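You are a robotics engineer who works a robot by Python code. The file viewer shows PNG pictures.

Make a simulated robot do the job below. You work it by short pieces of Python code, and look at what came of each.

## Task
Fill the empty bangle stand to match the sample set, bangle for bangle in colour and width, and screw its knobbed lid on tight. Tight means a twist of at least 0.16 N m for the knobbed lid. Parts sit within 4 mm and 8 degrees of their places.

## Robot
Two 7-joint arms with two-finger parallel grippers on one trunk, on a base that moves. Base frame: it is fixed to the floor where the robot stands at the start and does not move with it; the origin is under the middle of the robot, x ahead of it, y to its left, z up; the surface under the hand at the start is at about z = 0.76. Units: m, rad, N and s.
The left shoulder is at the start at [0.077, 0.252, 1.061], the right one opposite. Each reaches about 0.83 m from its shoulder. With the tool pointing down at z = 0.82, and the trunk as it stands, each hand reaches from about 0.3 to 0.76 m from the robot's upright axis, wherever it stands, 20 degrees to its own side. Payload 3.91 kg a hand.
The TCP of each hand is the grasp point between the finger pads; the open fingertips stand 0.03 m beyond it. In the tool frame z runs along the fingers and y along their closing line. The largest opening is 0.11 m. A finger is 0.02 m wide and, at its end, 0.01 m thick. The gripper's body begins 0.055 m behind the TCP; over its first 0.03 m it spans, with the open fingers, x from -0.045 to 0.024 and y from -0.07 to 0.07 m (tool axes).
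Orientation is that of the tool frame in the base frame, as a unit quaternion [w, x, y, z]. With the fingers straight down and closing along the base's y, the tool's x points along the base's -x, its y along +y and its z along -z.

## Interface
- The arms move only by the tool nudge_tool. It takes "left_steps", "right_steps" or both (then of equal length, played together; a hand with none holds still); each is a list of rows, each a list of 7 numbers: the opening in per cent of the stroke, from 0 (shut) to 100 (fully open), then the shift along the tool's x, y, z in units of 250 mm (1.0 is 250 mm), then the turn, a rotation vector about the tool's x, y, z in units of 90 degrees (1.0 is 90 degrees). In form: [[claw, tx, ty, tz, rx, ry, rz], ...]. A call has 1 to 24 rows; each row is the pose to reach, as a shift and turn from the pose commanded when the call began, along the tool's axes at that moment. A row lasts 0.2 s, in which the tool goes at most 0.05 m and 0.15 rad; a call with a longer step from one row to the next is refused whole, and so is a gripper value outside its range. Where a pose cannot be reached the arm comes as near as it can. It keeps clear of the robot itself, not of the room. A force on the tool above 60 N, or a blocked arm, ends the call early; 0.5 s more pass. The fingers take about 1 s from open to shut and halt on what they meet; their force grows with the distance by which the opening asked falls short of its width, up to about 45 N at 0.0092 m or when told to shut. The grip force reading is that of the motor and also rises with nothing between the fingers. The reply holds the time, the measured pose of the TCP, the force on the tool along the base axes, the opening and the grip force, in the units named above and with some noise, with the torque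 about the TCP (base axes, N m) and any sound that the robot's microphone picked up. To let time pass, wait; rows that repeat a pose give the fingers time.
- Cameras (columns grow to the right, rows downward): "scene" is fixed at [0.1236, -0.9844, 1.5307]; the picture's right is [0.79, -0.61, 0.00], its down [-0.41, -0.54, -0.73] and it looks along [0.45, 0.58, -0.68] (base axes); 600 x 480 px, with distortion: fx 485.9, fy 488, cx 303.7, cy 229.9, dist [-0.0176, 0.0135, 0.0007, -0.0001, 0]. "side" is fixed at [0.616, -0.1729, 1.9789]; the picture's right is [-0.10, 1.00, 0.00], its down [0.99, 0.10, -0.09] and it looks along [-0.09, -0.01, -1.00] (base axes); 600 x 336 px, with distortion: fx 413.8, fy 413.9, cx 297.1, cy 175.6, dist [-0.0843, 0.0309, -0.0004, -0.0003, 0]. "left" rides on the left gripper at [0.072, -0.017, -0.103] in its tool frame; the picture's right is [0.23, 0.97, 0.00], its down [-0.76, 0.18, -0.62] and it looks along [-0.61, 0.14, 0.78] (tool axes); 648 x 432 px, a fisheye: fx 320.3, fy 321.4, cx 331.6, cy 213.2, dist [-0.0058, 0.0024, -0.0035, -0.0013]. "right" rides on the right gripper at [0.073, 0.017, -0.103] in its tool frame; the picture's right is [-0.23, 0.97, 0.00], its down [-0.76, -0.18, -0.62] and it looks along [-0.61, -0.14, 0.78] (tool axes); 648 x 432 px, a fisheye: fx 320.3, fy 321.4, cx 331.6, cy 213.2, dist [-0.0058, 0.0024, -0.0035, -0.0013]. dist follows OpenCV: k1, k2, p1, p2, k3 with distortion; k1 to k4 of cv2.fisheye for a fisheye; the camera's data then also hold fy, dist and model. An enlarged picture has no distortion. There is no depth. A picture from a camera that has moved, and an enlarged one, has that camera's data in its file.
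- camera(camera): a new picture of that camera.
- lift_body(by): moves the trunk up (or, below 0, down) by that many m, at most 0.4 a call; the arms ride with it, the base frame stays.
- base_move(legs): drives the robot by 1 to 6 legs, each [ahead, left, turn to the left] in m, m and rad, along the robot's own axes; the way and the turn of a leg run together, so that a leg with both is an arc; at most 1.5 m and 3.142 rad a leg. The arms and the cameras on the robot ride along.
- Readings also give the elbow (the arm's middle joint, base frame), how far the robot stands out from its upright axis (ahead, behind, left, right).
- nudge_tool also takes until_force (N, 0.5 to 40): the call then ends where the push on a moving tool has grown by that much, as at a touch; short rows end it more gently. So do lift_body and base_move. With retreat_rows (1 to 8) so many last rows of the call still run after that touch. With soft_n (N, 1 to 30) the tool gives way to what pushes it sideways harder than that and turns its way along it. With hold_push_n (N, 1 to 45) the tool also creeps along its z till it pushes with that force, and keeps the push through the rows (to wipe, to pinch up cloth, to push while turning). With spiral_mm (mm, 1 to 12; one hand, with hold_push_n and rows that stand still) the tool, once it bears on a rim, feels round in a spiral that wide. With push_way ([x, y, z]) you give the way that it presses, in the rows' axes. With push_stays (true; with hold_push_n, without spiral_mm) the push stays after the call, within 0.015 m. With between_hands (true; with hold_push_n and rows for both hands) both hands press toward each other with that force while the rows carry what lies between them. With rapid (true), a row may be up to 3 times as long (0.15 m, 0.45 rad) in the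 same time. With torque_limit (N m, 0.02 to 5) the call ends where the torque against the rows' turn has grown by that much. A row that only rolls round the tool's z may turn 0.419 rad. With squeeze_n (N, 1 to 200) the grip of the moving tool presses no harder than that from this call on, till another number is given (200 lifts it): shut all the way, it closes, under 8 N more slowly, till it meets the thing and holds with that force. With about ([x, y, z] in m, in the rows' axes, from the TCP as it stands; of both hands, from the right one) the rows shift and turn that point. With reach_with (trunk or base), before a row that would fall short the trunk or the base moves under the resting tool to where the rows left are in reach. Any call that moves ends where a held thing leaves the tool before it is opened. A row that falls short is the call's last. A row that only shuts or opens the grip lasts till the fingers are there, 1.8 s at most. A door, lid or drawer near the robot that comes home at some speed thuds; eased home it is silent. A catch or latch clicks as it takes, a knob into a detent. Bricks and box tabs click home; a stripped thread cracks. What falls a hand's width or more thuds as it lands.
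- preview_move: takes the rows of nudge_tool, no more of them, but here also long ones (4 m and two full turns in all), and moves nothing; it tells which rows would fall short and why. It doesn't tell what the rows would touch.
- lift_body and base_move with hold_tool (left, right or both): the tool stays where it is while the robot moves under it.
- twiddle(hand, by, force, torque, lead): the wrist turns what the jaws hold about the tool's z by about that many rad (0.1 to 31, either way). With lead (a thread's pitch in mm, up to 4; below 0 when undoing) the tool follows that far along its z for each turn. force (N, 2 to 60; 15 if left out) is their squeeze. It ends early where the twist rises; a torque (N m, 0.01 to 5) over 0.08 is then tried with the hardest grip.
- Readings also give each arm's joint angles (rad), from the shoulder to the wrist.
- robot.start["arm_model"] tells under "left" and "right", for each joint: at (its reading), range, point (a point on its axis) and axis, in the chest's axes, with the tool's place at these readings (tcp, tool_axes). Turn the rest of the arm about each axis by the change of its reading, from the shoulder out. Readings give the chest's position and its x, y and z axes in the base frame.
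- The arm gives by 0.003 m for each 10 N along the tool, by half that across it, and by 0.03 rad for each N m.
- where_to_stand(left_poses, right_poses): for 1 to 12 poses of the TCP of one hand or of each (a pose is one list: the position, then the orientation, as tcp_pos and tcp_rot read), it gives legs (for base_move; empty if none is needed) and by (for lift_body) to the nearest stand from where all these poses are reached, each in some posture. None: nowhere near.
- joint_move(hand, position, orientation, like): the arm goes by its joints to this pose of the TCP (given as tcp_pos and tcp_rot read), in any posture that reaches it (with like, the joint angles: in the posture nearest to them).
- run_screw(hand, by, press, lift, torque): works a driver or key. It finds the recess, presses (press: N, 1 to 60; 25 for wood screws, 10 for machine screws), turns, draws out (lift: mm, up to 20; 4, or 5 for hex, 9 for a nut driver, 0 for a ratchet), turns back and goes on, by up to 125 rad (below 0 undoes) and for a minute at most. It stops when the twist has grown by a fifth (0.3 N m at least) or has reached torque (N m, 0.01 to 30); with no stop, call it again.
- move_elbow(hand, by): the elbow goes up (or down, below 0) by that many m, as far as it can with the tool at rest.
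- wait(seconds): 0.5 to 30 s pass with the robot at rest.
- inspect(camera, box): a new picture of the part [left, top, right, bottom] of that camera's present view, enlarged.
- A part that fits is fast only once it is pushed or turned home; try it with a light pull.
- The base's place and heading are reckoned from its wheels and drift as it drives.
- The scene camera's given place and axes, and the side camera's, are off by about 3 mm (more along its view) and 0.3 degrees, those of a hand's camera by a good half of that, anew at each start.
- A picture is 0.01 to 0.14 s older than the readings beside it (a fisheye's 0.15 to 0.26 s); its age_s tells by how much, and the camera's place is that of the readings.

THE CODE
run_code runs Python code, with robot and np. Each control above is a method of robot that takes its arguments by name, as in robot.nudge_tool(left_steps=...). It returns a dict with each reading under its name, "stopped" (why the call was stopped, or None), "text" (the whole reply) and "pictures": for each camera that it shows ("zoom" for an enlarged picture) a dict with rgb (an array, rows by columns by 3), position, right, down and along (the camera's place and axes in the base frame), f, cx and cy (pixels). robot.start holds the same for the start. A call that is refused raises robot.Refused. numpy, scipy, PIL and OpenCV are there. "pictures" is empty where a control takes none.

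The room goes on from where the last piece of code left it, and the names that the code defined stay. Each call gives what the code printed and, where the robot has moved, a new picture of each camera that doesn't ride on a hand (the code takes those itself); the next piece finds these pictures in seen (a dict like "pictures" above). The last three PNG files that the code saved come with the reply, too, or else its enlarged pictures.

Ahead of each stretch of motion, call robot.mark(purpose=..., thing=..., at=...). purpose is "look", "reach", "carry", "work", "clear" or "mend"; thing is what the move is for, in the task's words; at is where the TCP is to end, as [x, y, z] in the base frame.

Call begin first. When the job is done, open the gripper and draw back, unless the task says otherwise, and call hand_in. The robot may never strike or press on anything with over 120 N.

Request:
begin()

```text
The code runs in /workdir/runs/start0.
t: 0.0
left_tcp_pos: [0.4273, -0.0645, 1.1198]
left_tcp_rot: [0.001, -0.001, 1.0, 0.001]
left_ft_force: [-0.1, -0.6, 0.2]
left_wrist_torque: [0.0, 0.0, 0.02]
left_finger_gap: 0.11
left_finger_force: 0.1
left_joint angles: [2.51, -0.019, -1.243, 1.372, -1.244, 1.937, -1.625]
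left_elbow: [0.3824, 0.2173, 1.1921]
right_tcp_pos: [0.3153, -0.3857, 1.1151]
right_tcp_rot: [0.002, 0.001, 1.0, 0.0]
right_ft_force: [0.6, -0.4, 0.4]
right_wrist_torque: [-0.02, 0.02, -0.03]
right_finger_gap: 0.1101
right_finger_force: 0.1
right_joint angles: [0.894, 2.19, 0.155, 2.117, 2.347, -1.658, 0.525]
right_elbow: [0.0413, -0.5216, 1.2599]
trunk travel left (down, up): [-0.323, 0.191]
robot x, y, heading: [0.0013, -0.0015, -0.0]
stands out: [0.478, 0.312, 0.313, 0.601]
chest position: [0.0615, -0.0009, 1.0715]
chest axes: [[0.8448, 0.0, -0.5351], [0.0, 1.0, 0.0], [0.5351, 0.0, 0.8448]]
at 0 s; pictures: scene, side
```

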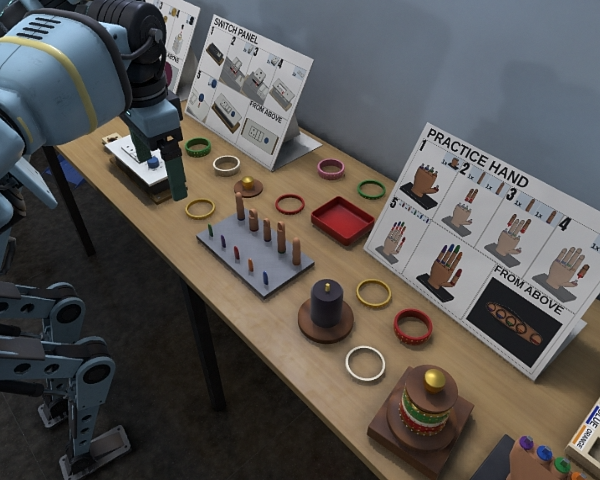

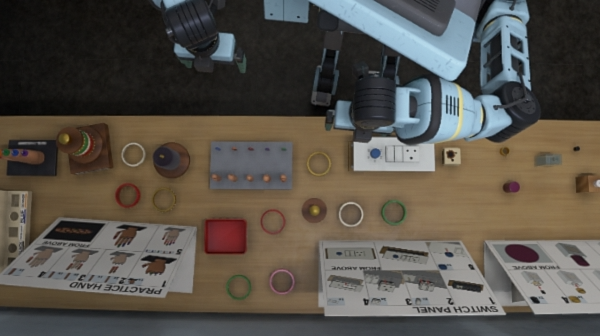

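```python
from PIL import Image
import cv2
print(robot.start.keys())
print(robot.start['arm_model'])
def show(p,name,scale=1):
    a=p['rgb'] if isinstance(p,dict) else p
    im=Image.fromarray(a)
    if scale!=1: im=im.resize((int(im.width*scale),int(im.height*scale)),Image.LANCZOS)
    im.save(name)
r=robot.inspect(camera='scene',box=[365,355,485,475]); z1=r['pictures']['zoom']; print(r['text']); print({k:v for k,v in z1.items() if k!='rgb'}, z1['rgb'].shape)
show(z1,'a.png')
r=robot.inspect(camera='scene',box=[280,260,450,400]); z2=r['pictures']['zoom']; show(z2,'b.png')
r=robot.inspect(camera='scene',box=[170,120,400,240]); z3=r['pictures']['zoom']; show(z3,'c.png')
```

```text
dict_keys(['stopped', 'text', 't', 'left_tcp_pos', 'left_tcp_rot', 'left_ft_force', 'left_wrist_torque', 'left_finger_gap', 'left_finger_force', 'left_joint angles', 'left_elbow', 'right_tcp_pos', 'right_tcp_rot', 'right_ft_force', 'right_wrist_torque', 'right_finger_gap', 'right_finger_force', 'right_joint angles', 'right_elbow', 'trunk travel left (down, up)', 'robot x, y, heading', 'stands out', 'chest position', 'chest axes', 'pictures', 'arm_model'])
{'left': {'at': [2.50926, -0.01955, -1.24285, 1.37235, -1.24494, 1.93784, -1.6242], 'range': [[-1.15192, 2.96706], [-0.40143, 2.56563], [-2.56563, 2.56563], [0.03491, 2.51327], [-2.86234, 2.86234], [-2.00713, 2.00713], [-3.00197, 3.00197]], 'point': [[0.02, 0.182, 0.0], [0.02, 0.252, 0.0], [0.079, 0.2501, 0.0805], [0.2086, 0.2171, 0.2737], [0.2129, 0.1305, 0.3289], [0.1818, -0.0641, 0.398], [0.2113, -0.0641, 0.3516]], 'axis': [[0.0, -1.0, 0.0], [-0.8066, 0.0, 0.5911], [-0.591, 0.0195, -0.8065], [0.7599, -0.322, -0.5647], [0.1488, 0.9318, -0.331], [0.8427, 0.0556, 0.5355], [-0.5363, 0.0004, 0.844]], 'slides': [False, False, False, False, False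, False, False], 'tcp': [0.2837, -0.0642, 0.2377], 'tool_axes': [[-0.844, -0.0022, -0.5363], [-0.0016, 1.0, -0.0015], [0.5363, -0.0004, -0.844]]}, 'right': {'at': [0.89396, 2.19109, 0.15603, 2.11761, 2.34694, -1.65894, 0.52569], 'range': [[-1.15192, 2.96706], [-0.40143, 2.56563], [-2.56563, 2.56563], [0.03491, 2.51327], [-2.86234, 2.86234], [-2.00713, 2.00713], [-3.00197, 3.00197]], 'point': [[0.02, -0.182, 0.0], [0.02, -0.252, 0.0], [-0.0252, -0.3332, 0.0363], [-0.1152, -0.5201, 0.1466], [-0.0518, -0.4904, 0.2219], [0.0902, -0.3859, 0.3339], [0.1197, -0.3859, 0.2875]], 'axis': [[0.0, -1.0, 0.0], [-0.6263, 0.0, -0.7796], [-0.4531, -0.8138, 0.364], [-0.724, 0.5742, 0.3824], [0.6799, 0.5002, 0.5362], [0.424, -0.8647, 0.2691], [0.5361, 0.0002, -0.8441]], 'slides': [False, False, False, False, False, False, False], 'tcp': [0.192, -0.3858, 0.1735], 'tool_axes': [[-0.8441, -0.0005, -0.5361], [-0.0005, 1.0, -0.0001], [0.5361, 0.0002, -0.8441]]}}
3.98 times; it has an f, cx and cy of its own
{'position': array([ 0.1236, -0.9844,  1.5307]), 'right': array([ 0.7935, -0.6086,  0.    ]), 'down': array([-0.4132, -0.5388, -0.7342]), 'along': array([ 0.4468,  0.5826, -0.679 ]), 'f': 1933.0, 'cx': -184.3, 'cy': -495.9, 'age_s': 0.122} (479, 600, 3)
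at 0 s; pictures: a.png, b.png, c.png
```

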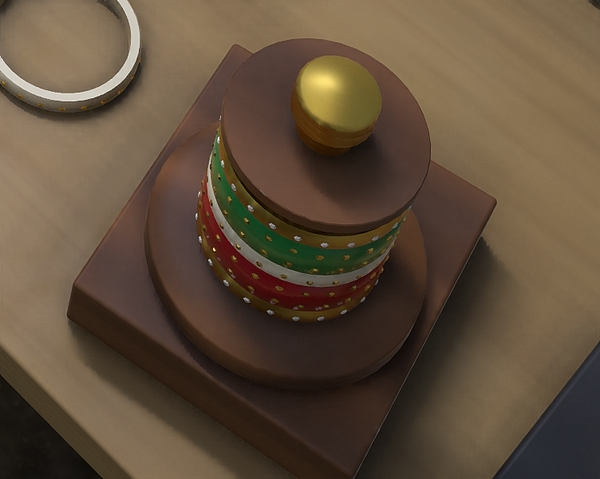

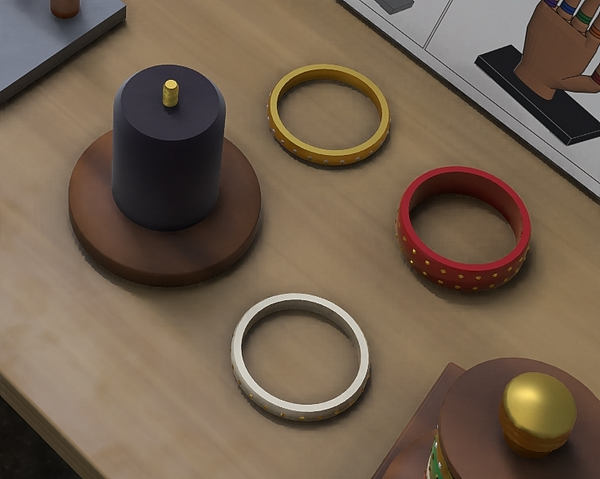

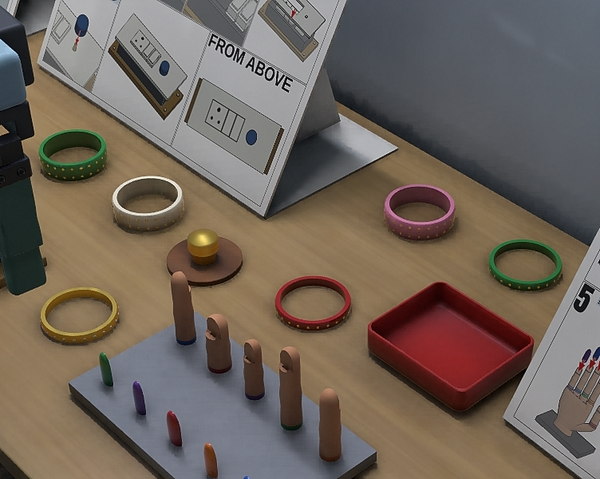

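```python
r=robot.inspect(camera='scene',box=[385,370,465,445]); z1=r['pictures']['zoom']; show(z1,'a.png',1.6)
r=robot.inspect(camera='side',box=[40,110,200,220]); z4=r['pictures']['zoom']; show(z4,'b.png',2)
r=robot.inspect(camera='side',box=[250,140,420,245]); z5=r['pictures']['zoom']; show(z5,'c.png',2)
print(z4['rgb'].shape,{k:v for k,v in z4.items() if k!='rgb'})
```

```text
(332, 600, 3) {'position': array([ 0.616 , -0.1729,  1.9789]), 'right': array([-0.099 ,  0.9951,  0.    ]), 'down': array([ 0.9914,  0.0986, -0.0861]), 'along': array([-0.0857, -0.0085, -0.9963]), 'f': 1211.3, 'cx': 830.6, 'cy': 197.7, 'age_s': 0.138}
at 0 s; pictures: a.png, b.png, c.png
```

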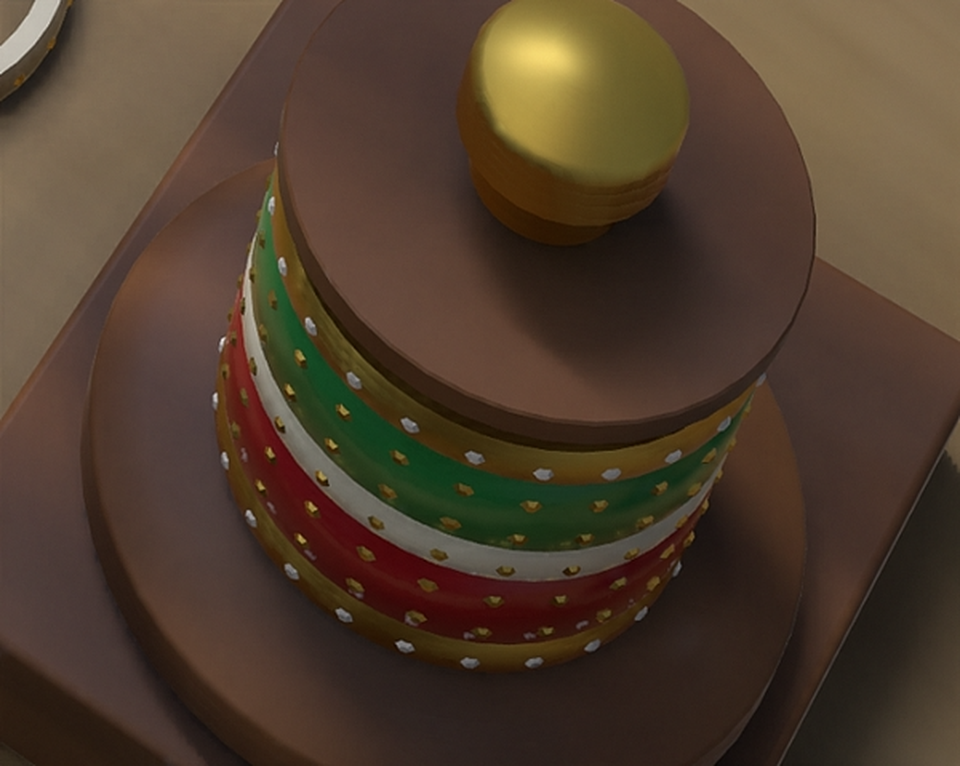

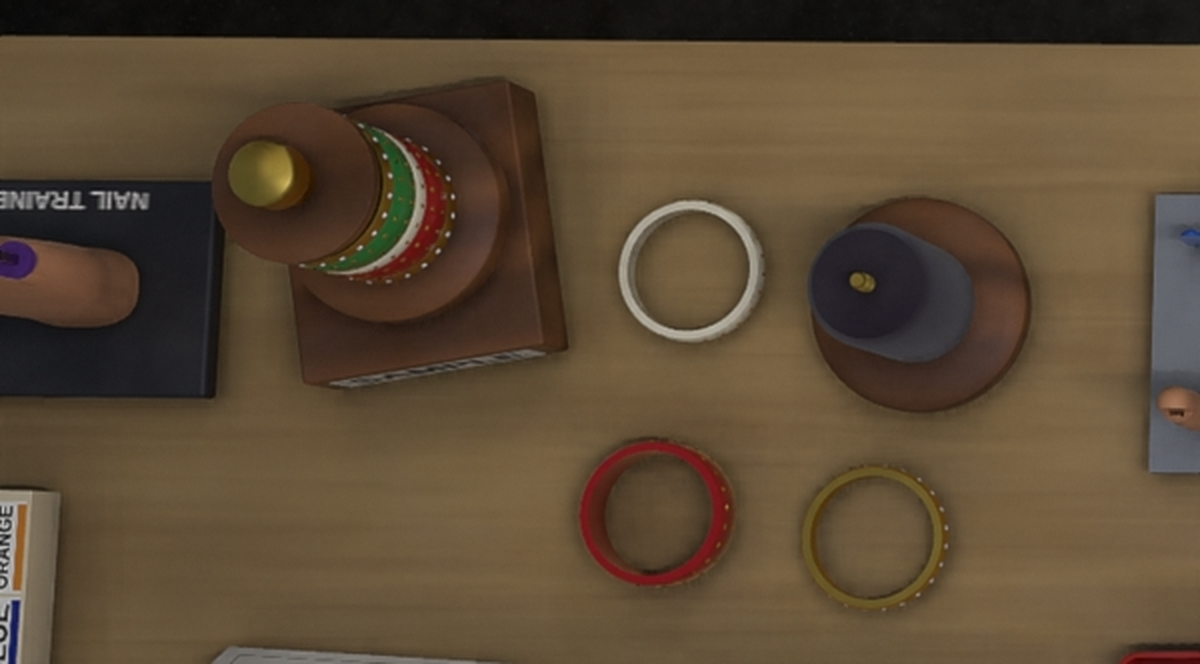

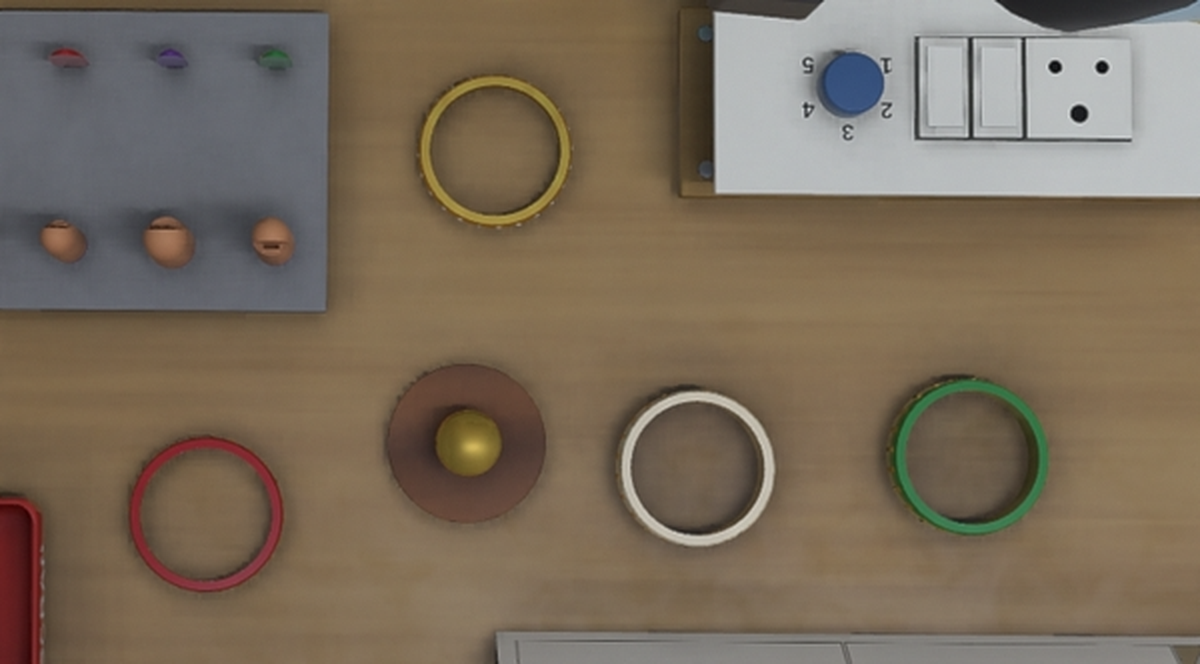

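```python
r=robot.inspect(camera='side',box=[50,120,120,175]); z6=r['pictures']['zoom']; show(z6,'a.png',2)
r=robot.camera(camera='right'); pr=r['pictures']['right']; show(pr,'b.png',1.5); print({k:v for k,v in pr.items() if k!='rgb'})
r=robot.camera(camera='left'); pl=r['pictures']['left']; show(pl,'c.png',1.5); print({k:v for k,v in pl.items() if k!='rgb'})
print(r['text'])
print({k:v for k,v in robot.start['pictures']['side'].items() if k!='rgb'})
```

```text
{'position': array([ 0.243 , -0.37  ,  1.2178]), 'right': array([ 2.266e-01,  9.740e-01, -4.000e-04]), 'down': array([ 0.7605, -0.1767,  0.6248]), 'along': array([ 0.6085, -0.142 , -0.7807]), 'f': 320.3, 'cx': 331.6, 'cy': 213.2, 'fy': 321.4, 'dist': array([-0.0058,  0.0024, -0.0035, -0.0013]), 'model': 'fisheye', 'age_s': 0.233}
{'position': array([ 0.3544, -0.0805,  1.2236]), 'right': array([-0.2287,  0.9734, -0.0028]), 'down': array([0.7603, 0.1804, 0.624 ]), 'along': array([ 0.608 ,  0.1407, -0.7814]), 'f': 320.3, 'cx': 331.6, 'cy': 213.2, 'fy': 321.4, 'dist': array([-0.0058,  0.0024, -0.0035, -0.0013]), 'model': 'fisheye', 'age_s': 0.195}
taken
{'position': array([ 0.616 , -0.1729,  1.9789]), 'right': array([-0.099 ,  0.9951,  0.    ]), 'down': array([ 0.9914,  0.0986, -0.0861]), 'along': array([-0.0857, -0.0085, -0.9963]), 'f': 413.8, 'cx': 297.1, 'cy': 175.6, 'fy': 413.9, 'dist': array([-0.0843,  0.0309, -0.0004, -0.0003,  0.    ]), 'model': 'radial', 'age_s': 0.138}
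at 0 s; pictures: a.png, b.png, c.png
```

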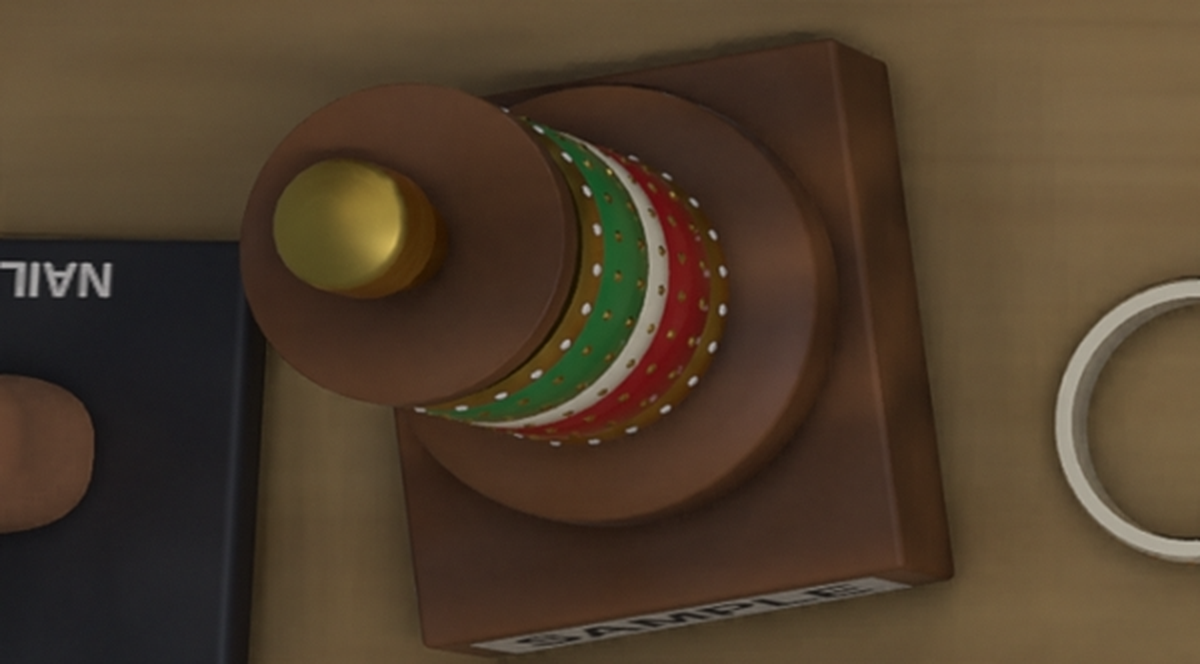

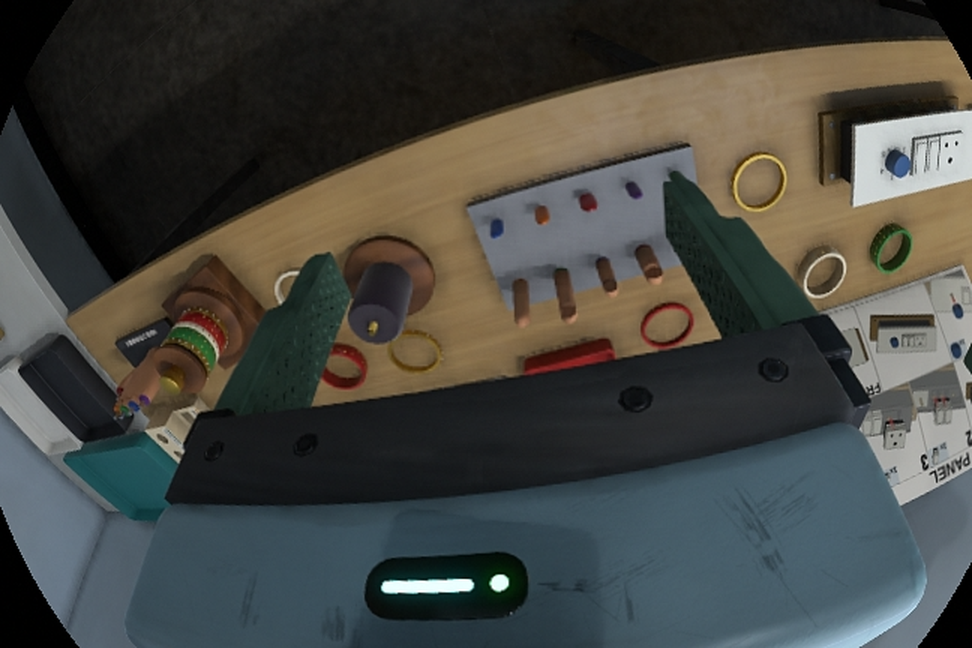

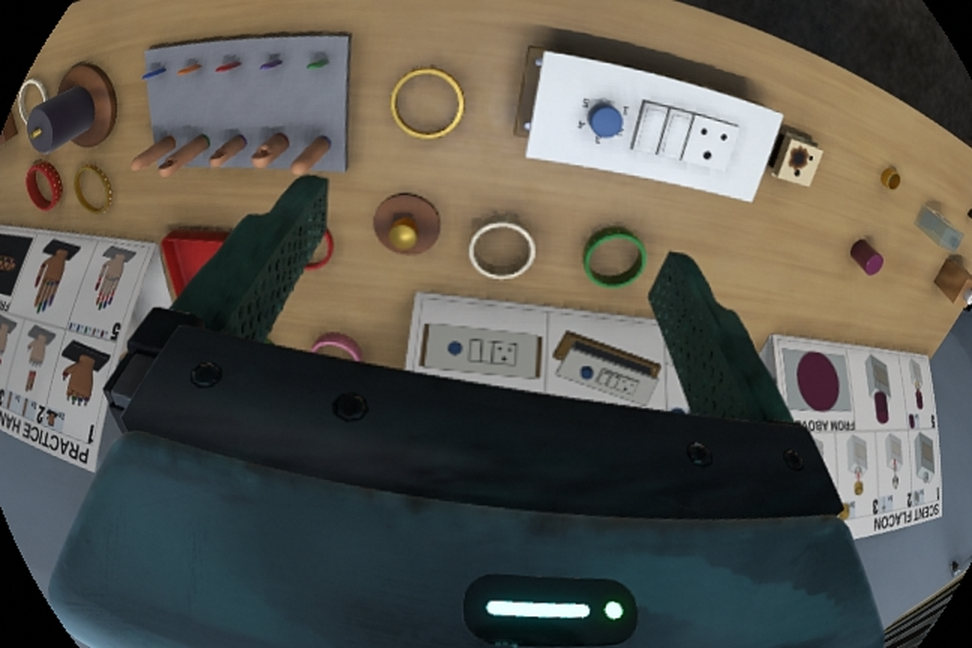

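```python
from scipy.spatial.transform import Rotation as Rot, Slerp
from scipy.optimize import least_squares, minimize
from scipy.ndimage import map_coordinates, gaussian_filter
def camR(p): return np.array([p['right'],p['down'],p['along']],float)
def proj(p,X):
    X=np.atleast_2d(np.array(X,float)); Y=(X-np.array(p['position']))@camR(p).T
    fx=p['f']; fy=p.get('fy',fx)
    x=Y[:,0]/Y[:,2]; y=Y[:,1]/Y[:,2]
    m=p.get('model')
    if m=='fisheye':
        rr=np.hypot(Y[:,0],Y[:,1]); th=np.arctan2(rr,Y[:,2]); k=p['dist']
        td=th*(1+k[0]*th**2+k[1]*th**4+k[2]*th**6+k[3]*th**8)
        x=td*Y[:,0]/rr; y=td*Y[:,1]/rr
    elif m=='radial':
        k1,k2,p1,p2,k3=p['dist']; r2=x*x+y*y; d=1+k1*r2+k2*r2**2+k3*r2**3
        x,y=x*d+2*p1*x*y+p2*(r2+2*x*x), y*d+p1*(r2+2*y*y)+2*p2*x*y
    return np.c_[fx*x+p['cx'],fy*y+p['cy']]
def ray(p,uv):
    fx=p['f']; fy=p.get('fy',fx)
    K=np.array([[fx,0,p['cx']],[0,fy,p['cy']],[0,0,1.]])
    pt=np.array(uv,float).reshape(1,1,2); m=p.get('model')
    if m=='fisheye': q=cv2.fisheye.undistortPoints(pt,K,np.array(p['dist'],float)).ravel()
    elif m=='radial': q=cv2.undistortPoints(pt,K,np.array(p['dist'],float)).ravel()
    else: q=np.array([(uv[0]-p['cx'])/fx,(uv[1]-p['cy'])/fy])
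    d=np.r_[q,1]@camR(p); return np.array(p['position'],float),d/np.linalg.norm(d)
def onz(p,uv,z):
    o,d=ray(p,uv); return o+d*(z-o[2])/d[2]
def tri(obs):
    A=np.zeros((3,3)); b=np.zeros(3); rs=[ray(p,uv) for p,uv in obs]
    for o,d in rs:
        M=np.eye(3)-np.outer(d,d); A+=M; b+=M@o
    X=np.linalg.solve(A,b)
    return X,[float(np.linalg.norm(np.cross(X-o,d))) for o,d in rs]
np.set_printoptions(precision=4,suppress=True,linewidth=160)
P={}
P['stud']=tri([(z2,(171,85)),(z4,(857/2,280/2)),(pr,(372/1.5,330/1.5)),(pl,(33/1.5,134/1.5))])
P['y1']=tri([(z2,(329,108)),(z4,(873/2,536/2)),(pl,(92/1.5,188/1.5))])
P['redw']=tri([(z2,(465,218)),(z4,(651/2,512/2)),(pl,(41/1.5,186/1.5))])
P['wn']=tri([(z2,(301,352)),(z4,(689/2,270/2))])
P['y2']=tri([(z3,(80,311)),(z5,(496/2,149/2)),(pl,(428/1.5,103/1.5)),(pr,(761/1.5,183/1.5))])
P['gw']=tri([(z3,(72,148)),(z5,(972/2,457/2)),(pl,(615/1.5,260/1.5)),(pr,(893/1.5,250/1.5))])
P['lid']=tri([(z3,(205,257)),(z5,(467/2,443/2)),(pl,(407/1.5,224/1.5))])
for k,v in P.items(): print(k,v[0],np.array(v[1]))
S0=robot.start['pictures']; base={'scene':S0['scene'],'side':S0['side'],'left':pl,'right':pr}
def zoom(cam,X,half,ref=None):
    ref=ref or base[cam]
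    H,W=ref['rgb'].shape[:2]
    uv=proj(ref,X)[0]; hw=half; hh=half*H/W
    cx=np.clip(uv[0],hw,W-hw); cy=np.clip(uv[1],hh,H-hh)
    r=robot.inspect(camera=cam,box=[int(round(cx-hw)),int(round(cy-hh)),int(round(cx+hw)),int(round(cy+hh))])
    return r['pictures']['zoom']
Zs={c:zoom(c,P['stud'][0]-[0,0,0.045],55 if c!='right' else 75) for c in ['scene','side','right','left']}
show(Zs['scene'],'a.png',1.6);show(Zs['side'],'b.png',1.6);show(Zs['right'],'c.png',1.6)
```

```text
stud [ 0.504  -0.5567  0.8651] [0.003  0.0018 0.0012 0.0024]
y1 [ 0.6211 -0.5654  0.7693] [0.0036 0.0019 0.004 ]
redw [ 0.6203 -0.6731  0.7788] [0.0033 0.002  0.0037]
wn [ 0.498  -0.6755  0.7724] [0.0005 0.0005]
y2 [ 0.4705 -0.1237  0.7723] [0.0035 0.001  0.0029 0.0051]
gw [0.5906 0.1067 0.7804] [0.0069 0.0021 0.0025 0.0071]
lid [ 0.6067 -0.1225  0.7714] [0.0029 0.0019 0.0042]
at 0 s; pictures: a.png, b.png, c.png
```

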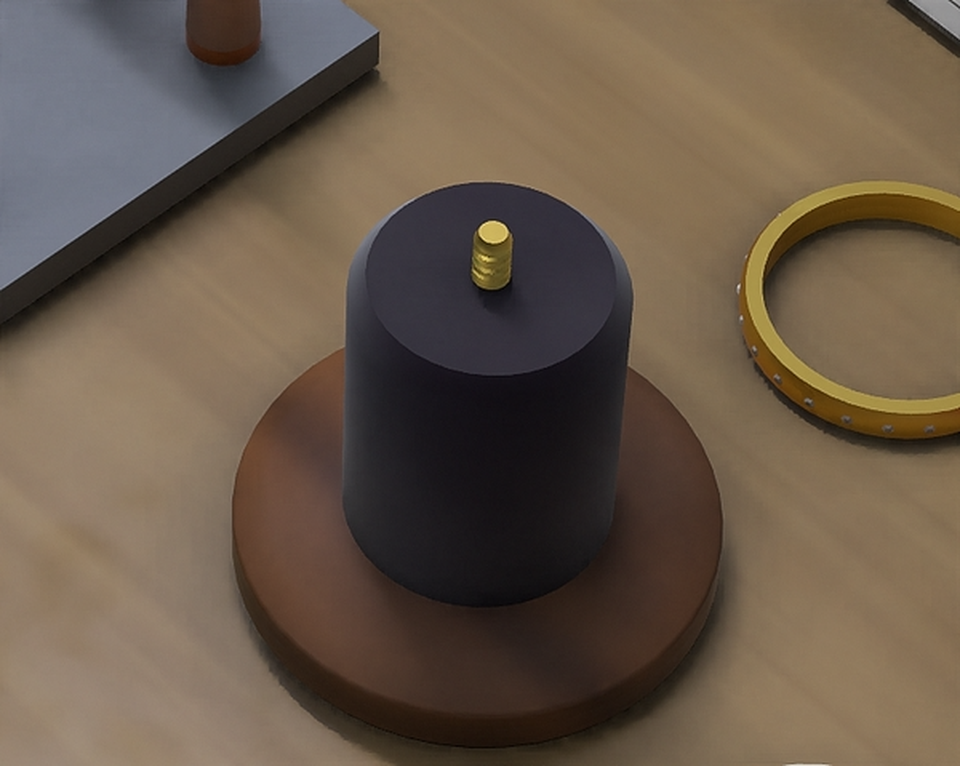

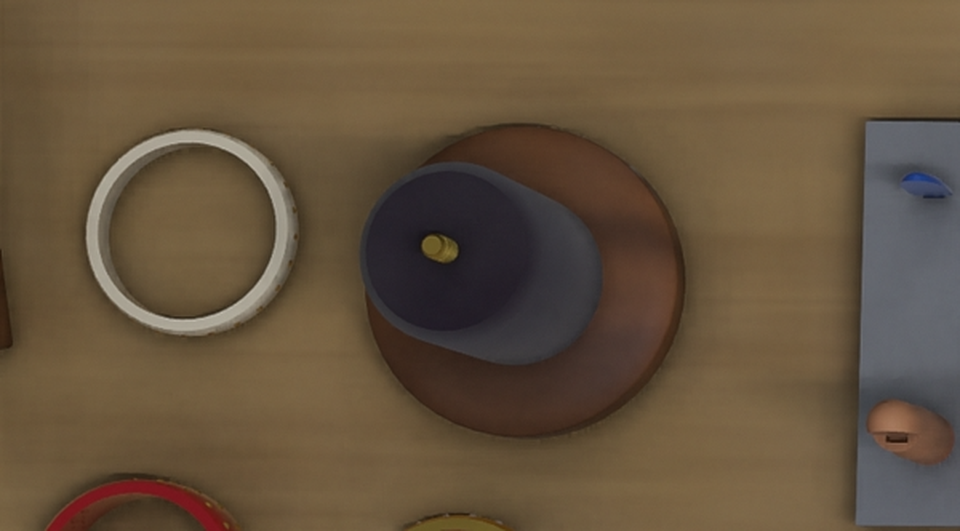

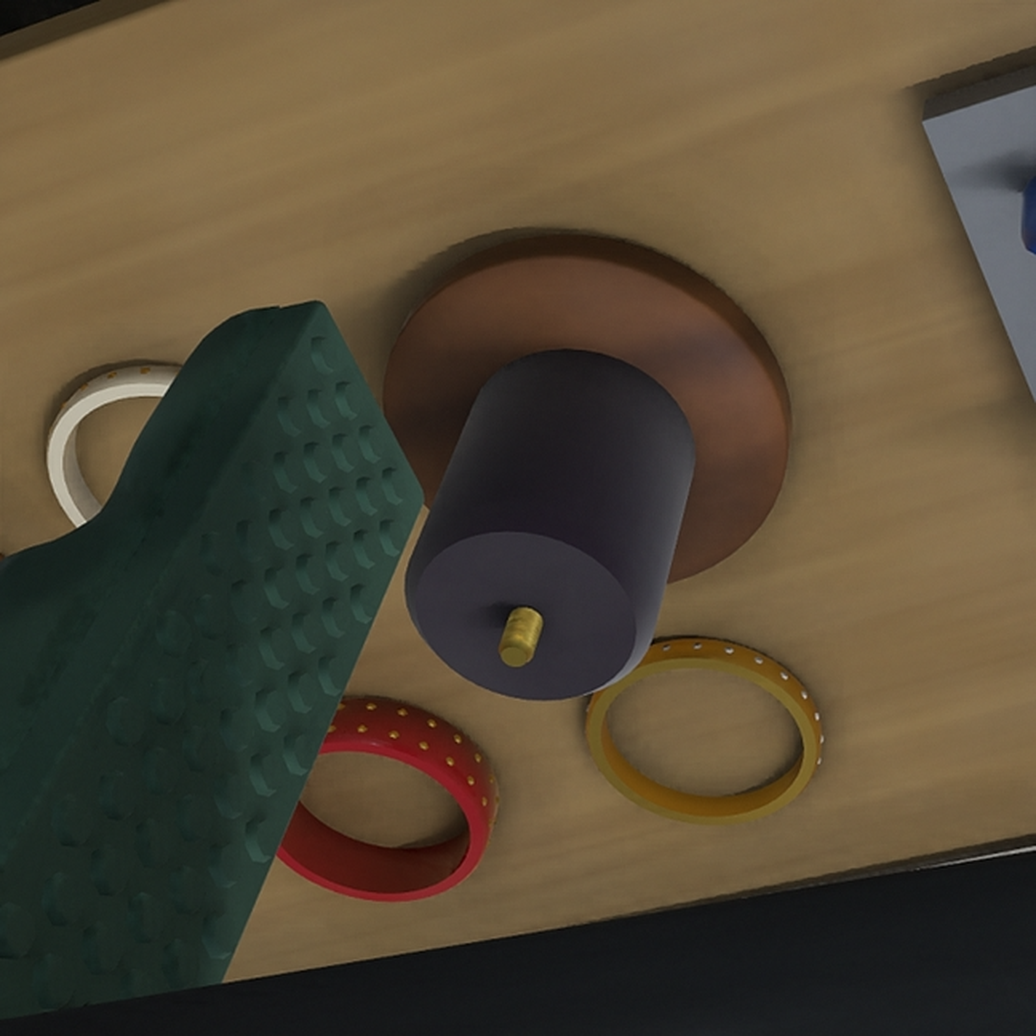

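```python
def circ(c,r,n=120,a0=0,a1=2*np.pi,Rm=None):
    t=np.linspace(a0,a1,n,endpoint=False); q=np.c_[r*np.cos(t),r*np.sin(t),0*t]
    if Rm is not None: q=q@Rm.T
    return np.array(c)+q
def prep(p,s):
    a=np.sqrt(p['rgb'].astype(float)/255)
    return np.stack([gaussian_filter(a[...,i],s) for i in range(3)],-1)
def samp(a,uv): return np.stack([map_coordinates(a[...,i],[uv[:,1],uv[:,0]],order=1,mode='nearest') for i in range(3)],-1)
def escore(p,a,X,d,cap=0.12):
    uv=proj(p,X); t=np.gradient(uv,axis=0); t/=np.linalg.norm(t,axis=1)[:,None]; n=np.c_[-t[:,1],t[:,0]]
    g=np.linalg.norm(samp(a,uv+d*n)-samp(a,uv-d*n),axis=1)
    return np.mean(cap*np.tanh(g/cap))
def draw(p,curves,scale=2):
    im=cv2.resize(p['rgb'],None,fx=scale,fy=scale,interpolation=cv2.INTER_CUBIC).copy()
    for X in curves:
        for u,v in (proj(p,X)+0.5)*scale-0.5:
            if np.isfinite(u) and abs(u)<1e4 and abs(v)<1e4: cv2.circle(im,(int(round(u)),int(round(v))),1,(0,255,255),-1)
    return im
def fitmodel(p,fn,x0,search=0.012,step=0.001,sig=(2,1)):
    x0=np.array(x0,float)
    a=prep(p,sig[0]); best=(-1,None)
    for dx in np.arange(-search,search+1e-9,step):
        for dy in np.arange(-search,search+1e-9,step):
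            x=x0.copy(); x[0]+=dx; x[1]+=dy
            s=sum(escore(p,a,X,sig[0]) for X in fn(x))
            if s>best[0]: best=(s,x)
    x=best[1]
    for sg in sig:
        a=prep(p,sg)
        f=lambda y:-sum(escore(p,a,X,sg) for X in fn(y/1000))
        sim=np.vstack([x*1000,x*1000+0.5*np.eye(len(x))])
        o=minimize(f,x*1000,method='Nelder-Mead',options=dict(initial_simplex=sim,xatol=0.01,fatol=1e-6)); x=o.x/1000
    return x,-o.fun
def crop(p,im,c,scale,rad=0.05,size=300):
    uv=(proj(p,circ(c,rad))+0.5)*scale; m=(uv.max(0)+uv.min(0))/2; h=(uv.max(0)-uv.min(0)).max()/2
    return np.array(Image.fromarray(im).crop((int(m[0]-h),int(m[1]-h),int(m[0]+h),int(m[1]+h))).resize((size,size),Image.LANCZOS))
import time; t0=time.time()
RZ={}; RF={}; rows=[]
for k,zz in [('y1',0.769),('redw',0.778),('wn',0.769),('y2',0.769),('gw',0.778)]:
    row=[]
    for c in ['scene','side','right','left']:
        p=zoom(c,P[k][0],50 if c in('scene','side') else 54); RZ[k,c]=p
        fn=lambda x:[circ([x[0],x[1],zz],x[2],60),circ([x[0],x[1],zz],x[3],60)]
        x,s=fitmodel(p,fn,[*P[k][0][:2],0.0305,0.0355]); RF[k,c]=(x,zz)
        print(k,c,x,round(s,3))
        row.append(crop(p,draw(p,fn(x)),[x[0],x[1],zz],2))
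    rows.append(np.hstack(row))
show(np.vstack(rows),'a.png'); print(time.time()-t0)
```

```text
y1 scene [ 0.6254 -0.5635  0.0311  0.035 ] 0.206
y1 side [ 0.6215 -0.5682  0.0309  0.0349] 0.151
y1 right [ 0.625  -0.5683  0.0307  0.0345] 0.133
y1 left [ 0.6147 -0.5546  0.0331  0.0331] 0.152
redw scene [ 0.6256 -0.6706  0.0312  0.0351] 0.194
redw side [ 0.6204 -0.6761  0.031   0.0351] 0.151
redw right [ 0.6259 -0.6757  0.0307  0.0347] 0.134
redw left [ 0.6222 -0.6766  0.0311  0.0347] 0.186
wn scene [ 0.5006 -0.6735  0.0311  0.035 ] 0.231
wn side [ 0.4971 -0.6772  0.0308  0.0351] 0.223
wn right [ 0.5025 -0.6763  0.0312  0.035 ] 0.088
wn left [ 0.4987 -0.676   0.0313  0.0357] 0.163
y2 scene [ 0.4738 -0.1136  0.0313  0.0351] 0.192
y2 side [ 0.4706 -0.1232  0.0309  0.0348] 0.217
y2 right [ 0.4734 -0.1278  0.0307  0.0345] 0.226
y2 left [ 0.4707 -0.123   0.0309  0.0348] 0.231
gw scene [0.5944 0.1251 0.0333 0.0333] 0.187
gw side [0.5916 0.1088 0.0309 0.0349] 0.183
gw right [0.5937 0.1042 0.0308 0.0347] 0.21
gw left [0.5918 0.1092 0.031  0.0349] 0.197
16.26275873184204
at 0 s; pictures: a.png
```

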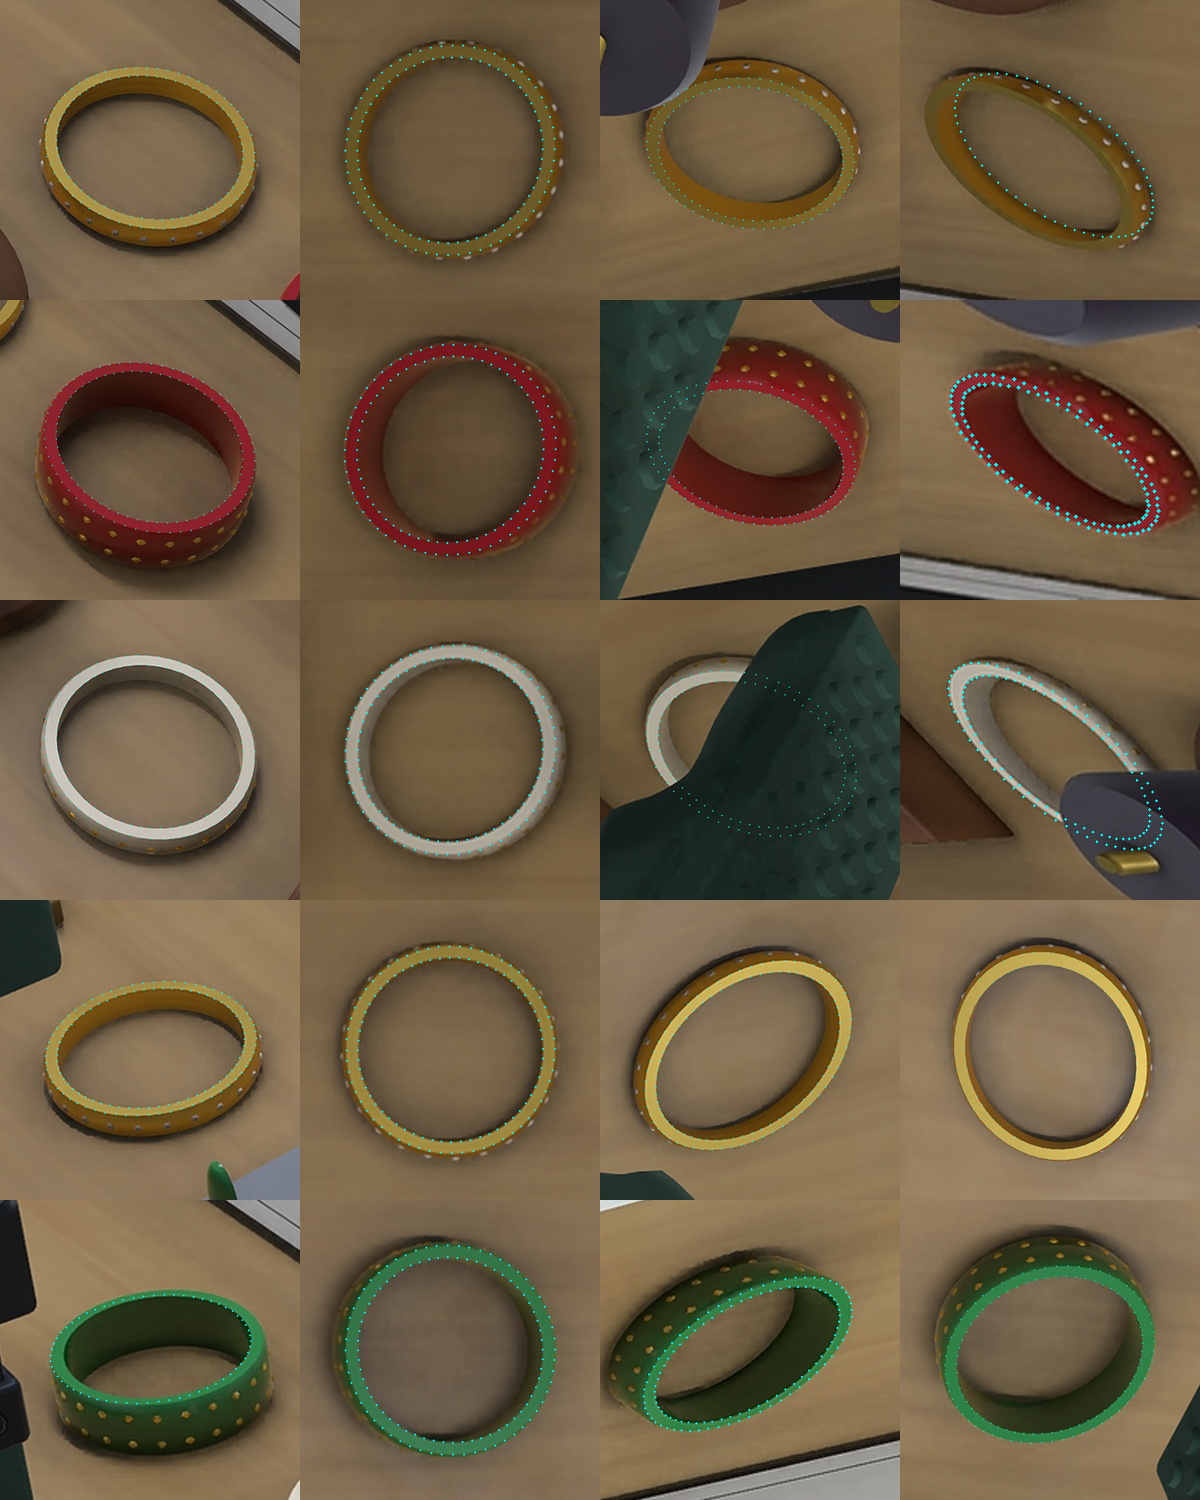

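```python
# refit with fixed radii
for k,c,x0 in [('y1','left',[0.622,-0.568]),('gw','scene',[0.595,0.122])]:
    zz=RF[k,c][1]
    fn=lambda x:[circ([x[0],x[1],zz],0.031,60),circ([x[0],x[1],zz],0.035,60)]
    x,s=fitmodel(RZ[k,c],fn,x0,search=0.003,sig=(1,1)); RF[k,c]=(np.r_[x,0.031,0.035],zz); print(k,c,x,s)
# heights: inner bottom edge on far side
for k in ['y1','redw','wn','y2','gw']:
    p=RZ[k,'scene']; x,zz=RF[k,'scene']; a=prep(p,1); az=np.arctan2(x[1]-p['position'][1],x[0]-p['position'][0])
    hs=np.arange(0.005,0.026,0.0002); sc=[escore(p,a,circ([x[0],x[1],zz-h],0.031,40,az-0.8,az+0.8),1) for h in hs]
    print(k,'h',hs[np.argmax(sc)])
row=[]
for c in Zs:
    p=Zs[c]; zz=0.853
    fn=lambda x:[circ([x[0],x[1],zz],x[2],80)]
    s0={'scene':(492/1.6,233/1.6),'side':(432/1.6,246/1.6),'right':(515/1.6,655/1.6)}.get(c)
    x0=onz(p,s0,0.865)[:2] if s0 else [0.503,-0.557]
    x,s=fitmodel(p,fn,[*x0,0.025],search=0.002,sig=(1.5,1)); RF['post',c]=(x,zz); print(c,x0,x,s)
    cur=fn(x)+[circ([x[0],x[1],0.774],0.029),circ([x[0],x[1],0.774],0.052),circ([x[0],x[1],0.845],0.029),circ([x[0],x[1],0.865],0.003,20)]
    row.append(crop(p,draw(p,cur),[x[0],x[1],0.805],2,0.075,600))
show(np.vstack([np.hstack(row[:2]),np.hstack(row[2:])]),'a.png')
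ZL={c:zoom(c,P['lid'][0]+[0,0,0.01],50 if c in('scene','side') else 54) for c in ['scene','side','left']}
row=[]
for c in ZL:
    p=ZL[c]; zz=0.767
    fn=lambda x:[circ([x[0],x[1],zz],x[2],80)]
    x,s=fitmodel(p,fn,[0.607,-0.12,0.036]); RF['lid',c]=(x,zz); print(c,x,s)
    row.append(crop(p,draw(p,fn(x),3),[x[0],x[1],0.78],3,0.05,600))
show(np.hstack(row),'b.png')
```

```text
y1 left [ 0.6219 -0.5668] 0.12108458873570954
gw scene [0.5967 0.1245] 0.2009667128378836
y1 h 0.008799999999999994
redw h 0.019799999999999974
wn h 0.008799999999999994
y2 h 0.01119999999999999
gw h 0.019799999999999974
scene [ 0.5073 -0.5541] [ 0.5065 -0.5552  0.0261] 0.09935191007368438
side [ 0.5038 -0.5586] [ 0.5036 -0.5581  0.0262] 0.05179598365674522
right [ 0.5069 -0.5588] [ 0.5059 -0.5583  0.0256] 0.08375419548604536
left [0.503, -0.557] [ 0.5036 -0.556   0.0258] 0.08549189976003353
scene [ 0.6114 -0.115   0.0372] 0.08131104154488886
side [ 0.6079 -0.1237  0.0374] 0.06853487705324501
left [ 0.6072 -0.1227  0.0367] 0.08565012649484759
at 0 s; pictures: a.png, b.png
```

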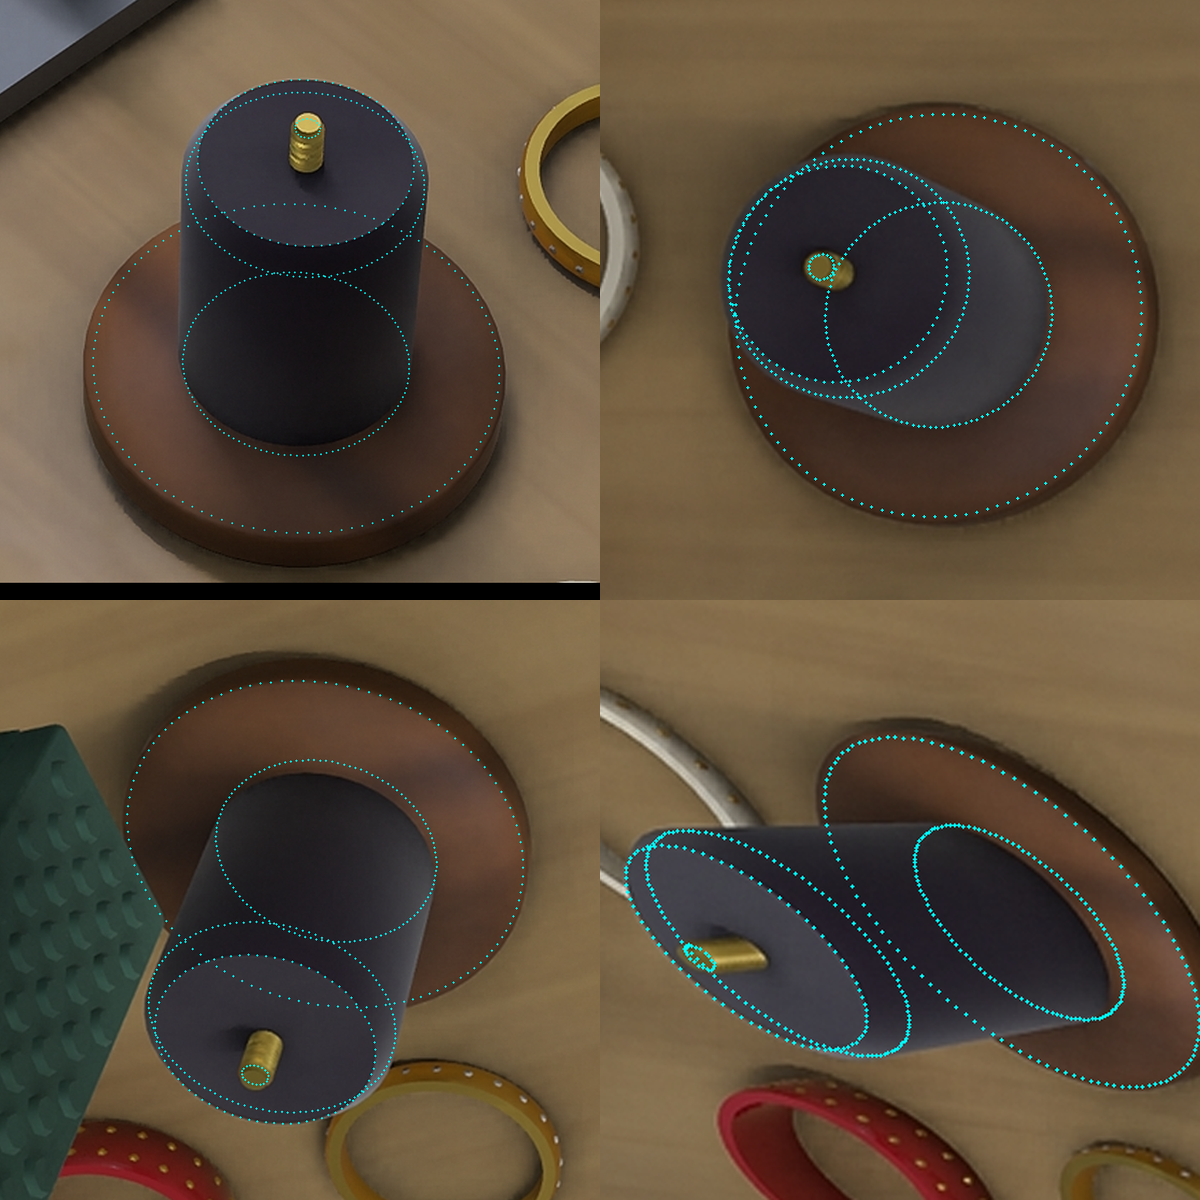

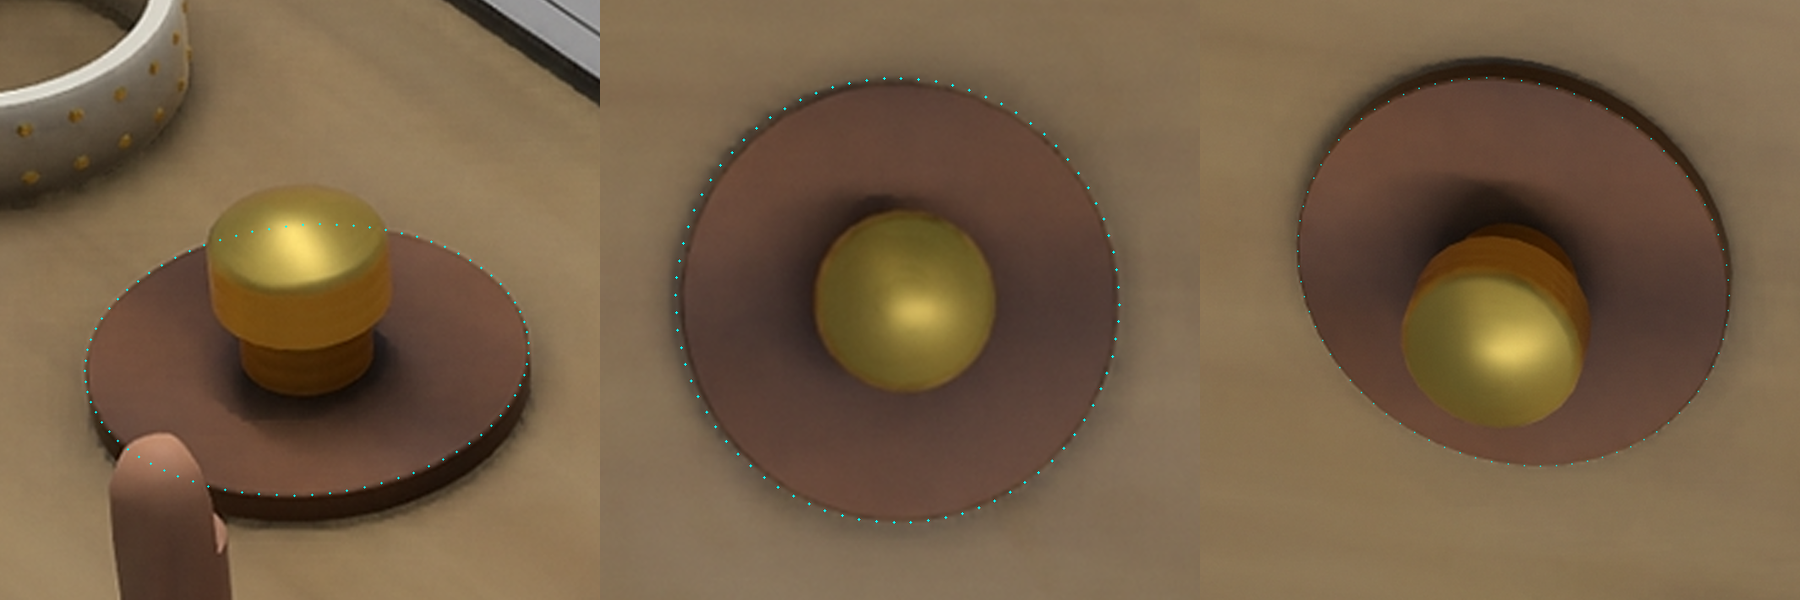

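```python
for k in ['y1','redw','wn','y2','gw']:
    p=RZ[k,'right']; print({a:b for a,b in p.items() if a!='rgb'},p['rgb'].shape)
for i in range(5):
    r=robot.camera(camera='right'); p=r['pictures']['right']; print(p['position'],p['right'],p['along'])
print(r.keys())
r=robot.inspect(camera='scene',box=[70,40,270,210]); zg=r['pictures']['zoom']; show(zg,'a.png',1.8)
r=robot.inspect(camera='side',box=[140,0,290,85]); zg2=r['pictures']['zoom']; show(zg2,'b.png',1.8)
r=robot.inspect(camera='side',box=[290,50,480,160]); zg3=r['pictures']['zoom']; show(zg3,'c.png',1.8)
for uv in [(320/1.6,302/1.6),(423/1.6,495/1.6)]:
    o,d=ray(Zs['right'],uv); y=-0.3857-0.055; X=o+d*(y-o[1])/d[1]; print(X-np.array([0.3153,-0.3857,1.1151]))
for uv in [(100,115),(300,117),(500,120)]: print('edge',onz(base['side'],uv,0.76))
for uv in [(60,218),(197,226),(319,240),(462,241)]: print('card',onz(base['side'],uv,0.76))
```

```text
{'position': array([ 0.243 , -0.37  ,  1.2178]), 'right': array([ 0.2266,  0.974 , -0.0004]), 'down': array([ 0.7605, -0.1767,  0.6248]), 'along': array([ 0.6085, -0.142 , -0.7807]), 'f': 1824.4, 'cx': 651.1, 'cy': 193.0, 'age_s': 0.233} (648, 648, 3)
{'position': array([ 0.243 , -0.37  ,  1.2178]), 'right': array([ 0.2266,  0.974 , -0.0004]), 'down': array([ 0.7605, -0.1767,  0.6248]), 'along': array([ 0.6085, -0.142 , -0.7807]), 'f': 1657.6, 'cx': 912.2, 'cy': 135.4, 'age_s': 0.233} (648, 648, 3)
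{'position': array([ 0.243 , -0.37  ,  1.2178]), 'right': array([ 0.2266,  0.974 , -0.0004]), 'down': array([ 0.7605, -0.1767,  0.6248]), 'along': array([ 0.6085, -0.142 , -0.7807]), 'f': 1552.9, 'cx': 1037.0, 'cy': 419.6, 'age_s': 0.233} (648, 648, 3)
{'position': array([ 0.243 , -0.37  ,  1.2178]), 'right': array([ 0.2266,  0.974 , -0.0004]), 'down': array([ 0.7605, -0.1767,  0.6248]), 'along': array([ 0.6085, -0.142 , -0.7807]), 'f': 1186.9, 'cx': -491.7, 'cy': 743.3, 'age_s': 0.233} (648, 648, 3)
{'position': array([ 0.243 , -0.37  ,  1.2178]), 'right': array([ 0.2266,  0.974 , -0.0004]), 'down': array([ 0.7605, -0.1767,  0.6248]), 'along': array([ 0.6085, -0.142 , -0.7807]), 'f': 764.6, 'cx': -584.3, 'cy': 497.5, 'age_s': 0.233} (648, 648, 3)
[ 0.243  -0.37    1.2178] [ 0.2266  0.974  -0.0004] [ 0.6085 -0.142  -0.7807]
[ 0.243  -0.37    1.2178] [ 0.2266  0.974  -0.0004] [ 0.6085 -0.142  -0.7807]
[ 0.243  -0.37    1.2178] [ 0.2266  0.974  -0.0004] [ 0.6085 -0.142  -0.7807]
[ 0.243  -0.37    1.2178] [ 0.2266  0.974  -0.0004] [ 0.6085 -0.142  -0.7807]
[ 0.243  -0.37    1.2178] [ 0.2266  0.974  -0.0004] [ 0.6085 -0.142  -0.7807]
dict_keys(['stopped', 'text', 'taken', 'pictures'])
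[-0.0101 -0.055  -0.0281]
[ 0.0082 -0.055  -0.0283]
edge [ 0.3861 -0.8006  0.76  ]
edge [ 0.3349 -0.1921  0.76  ]
edge [0.2803 0.4168 0.76  ]
card [ 0.7093 -0.8801  0.76  ]
card [ 0.6885 -0.4617  0.76  ]
card [ 0.6929 -0.1009  0.76  ]
card [0.6563 0.3219 0.76  ]
at 0 s; pictures: a.png, b.png, c.png
```

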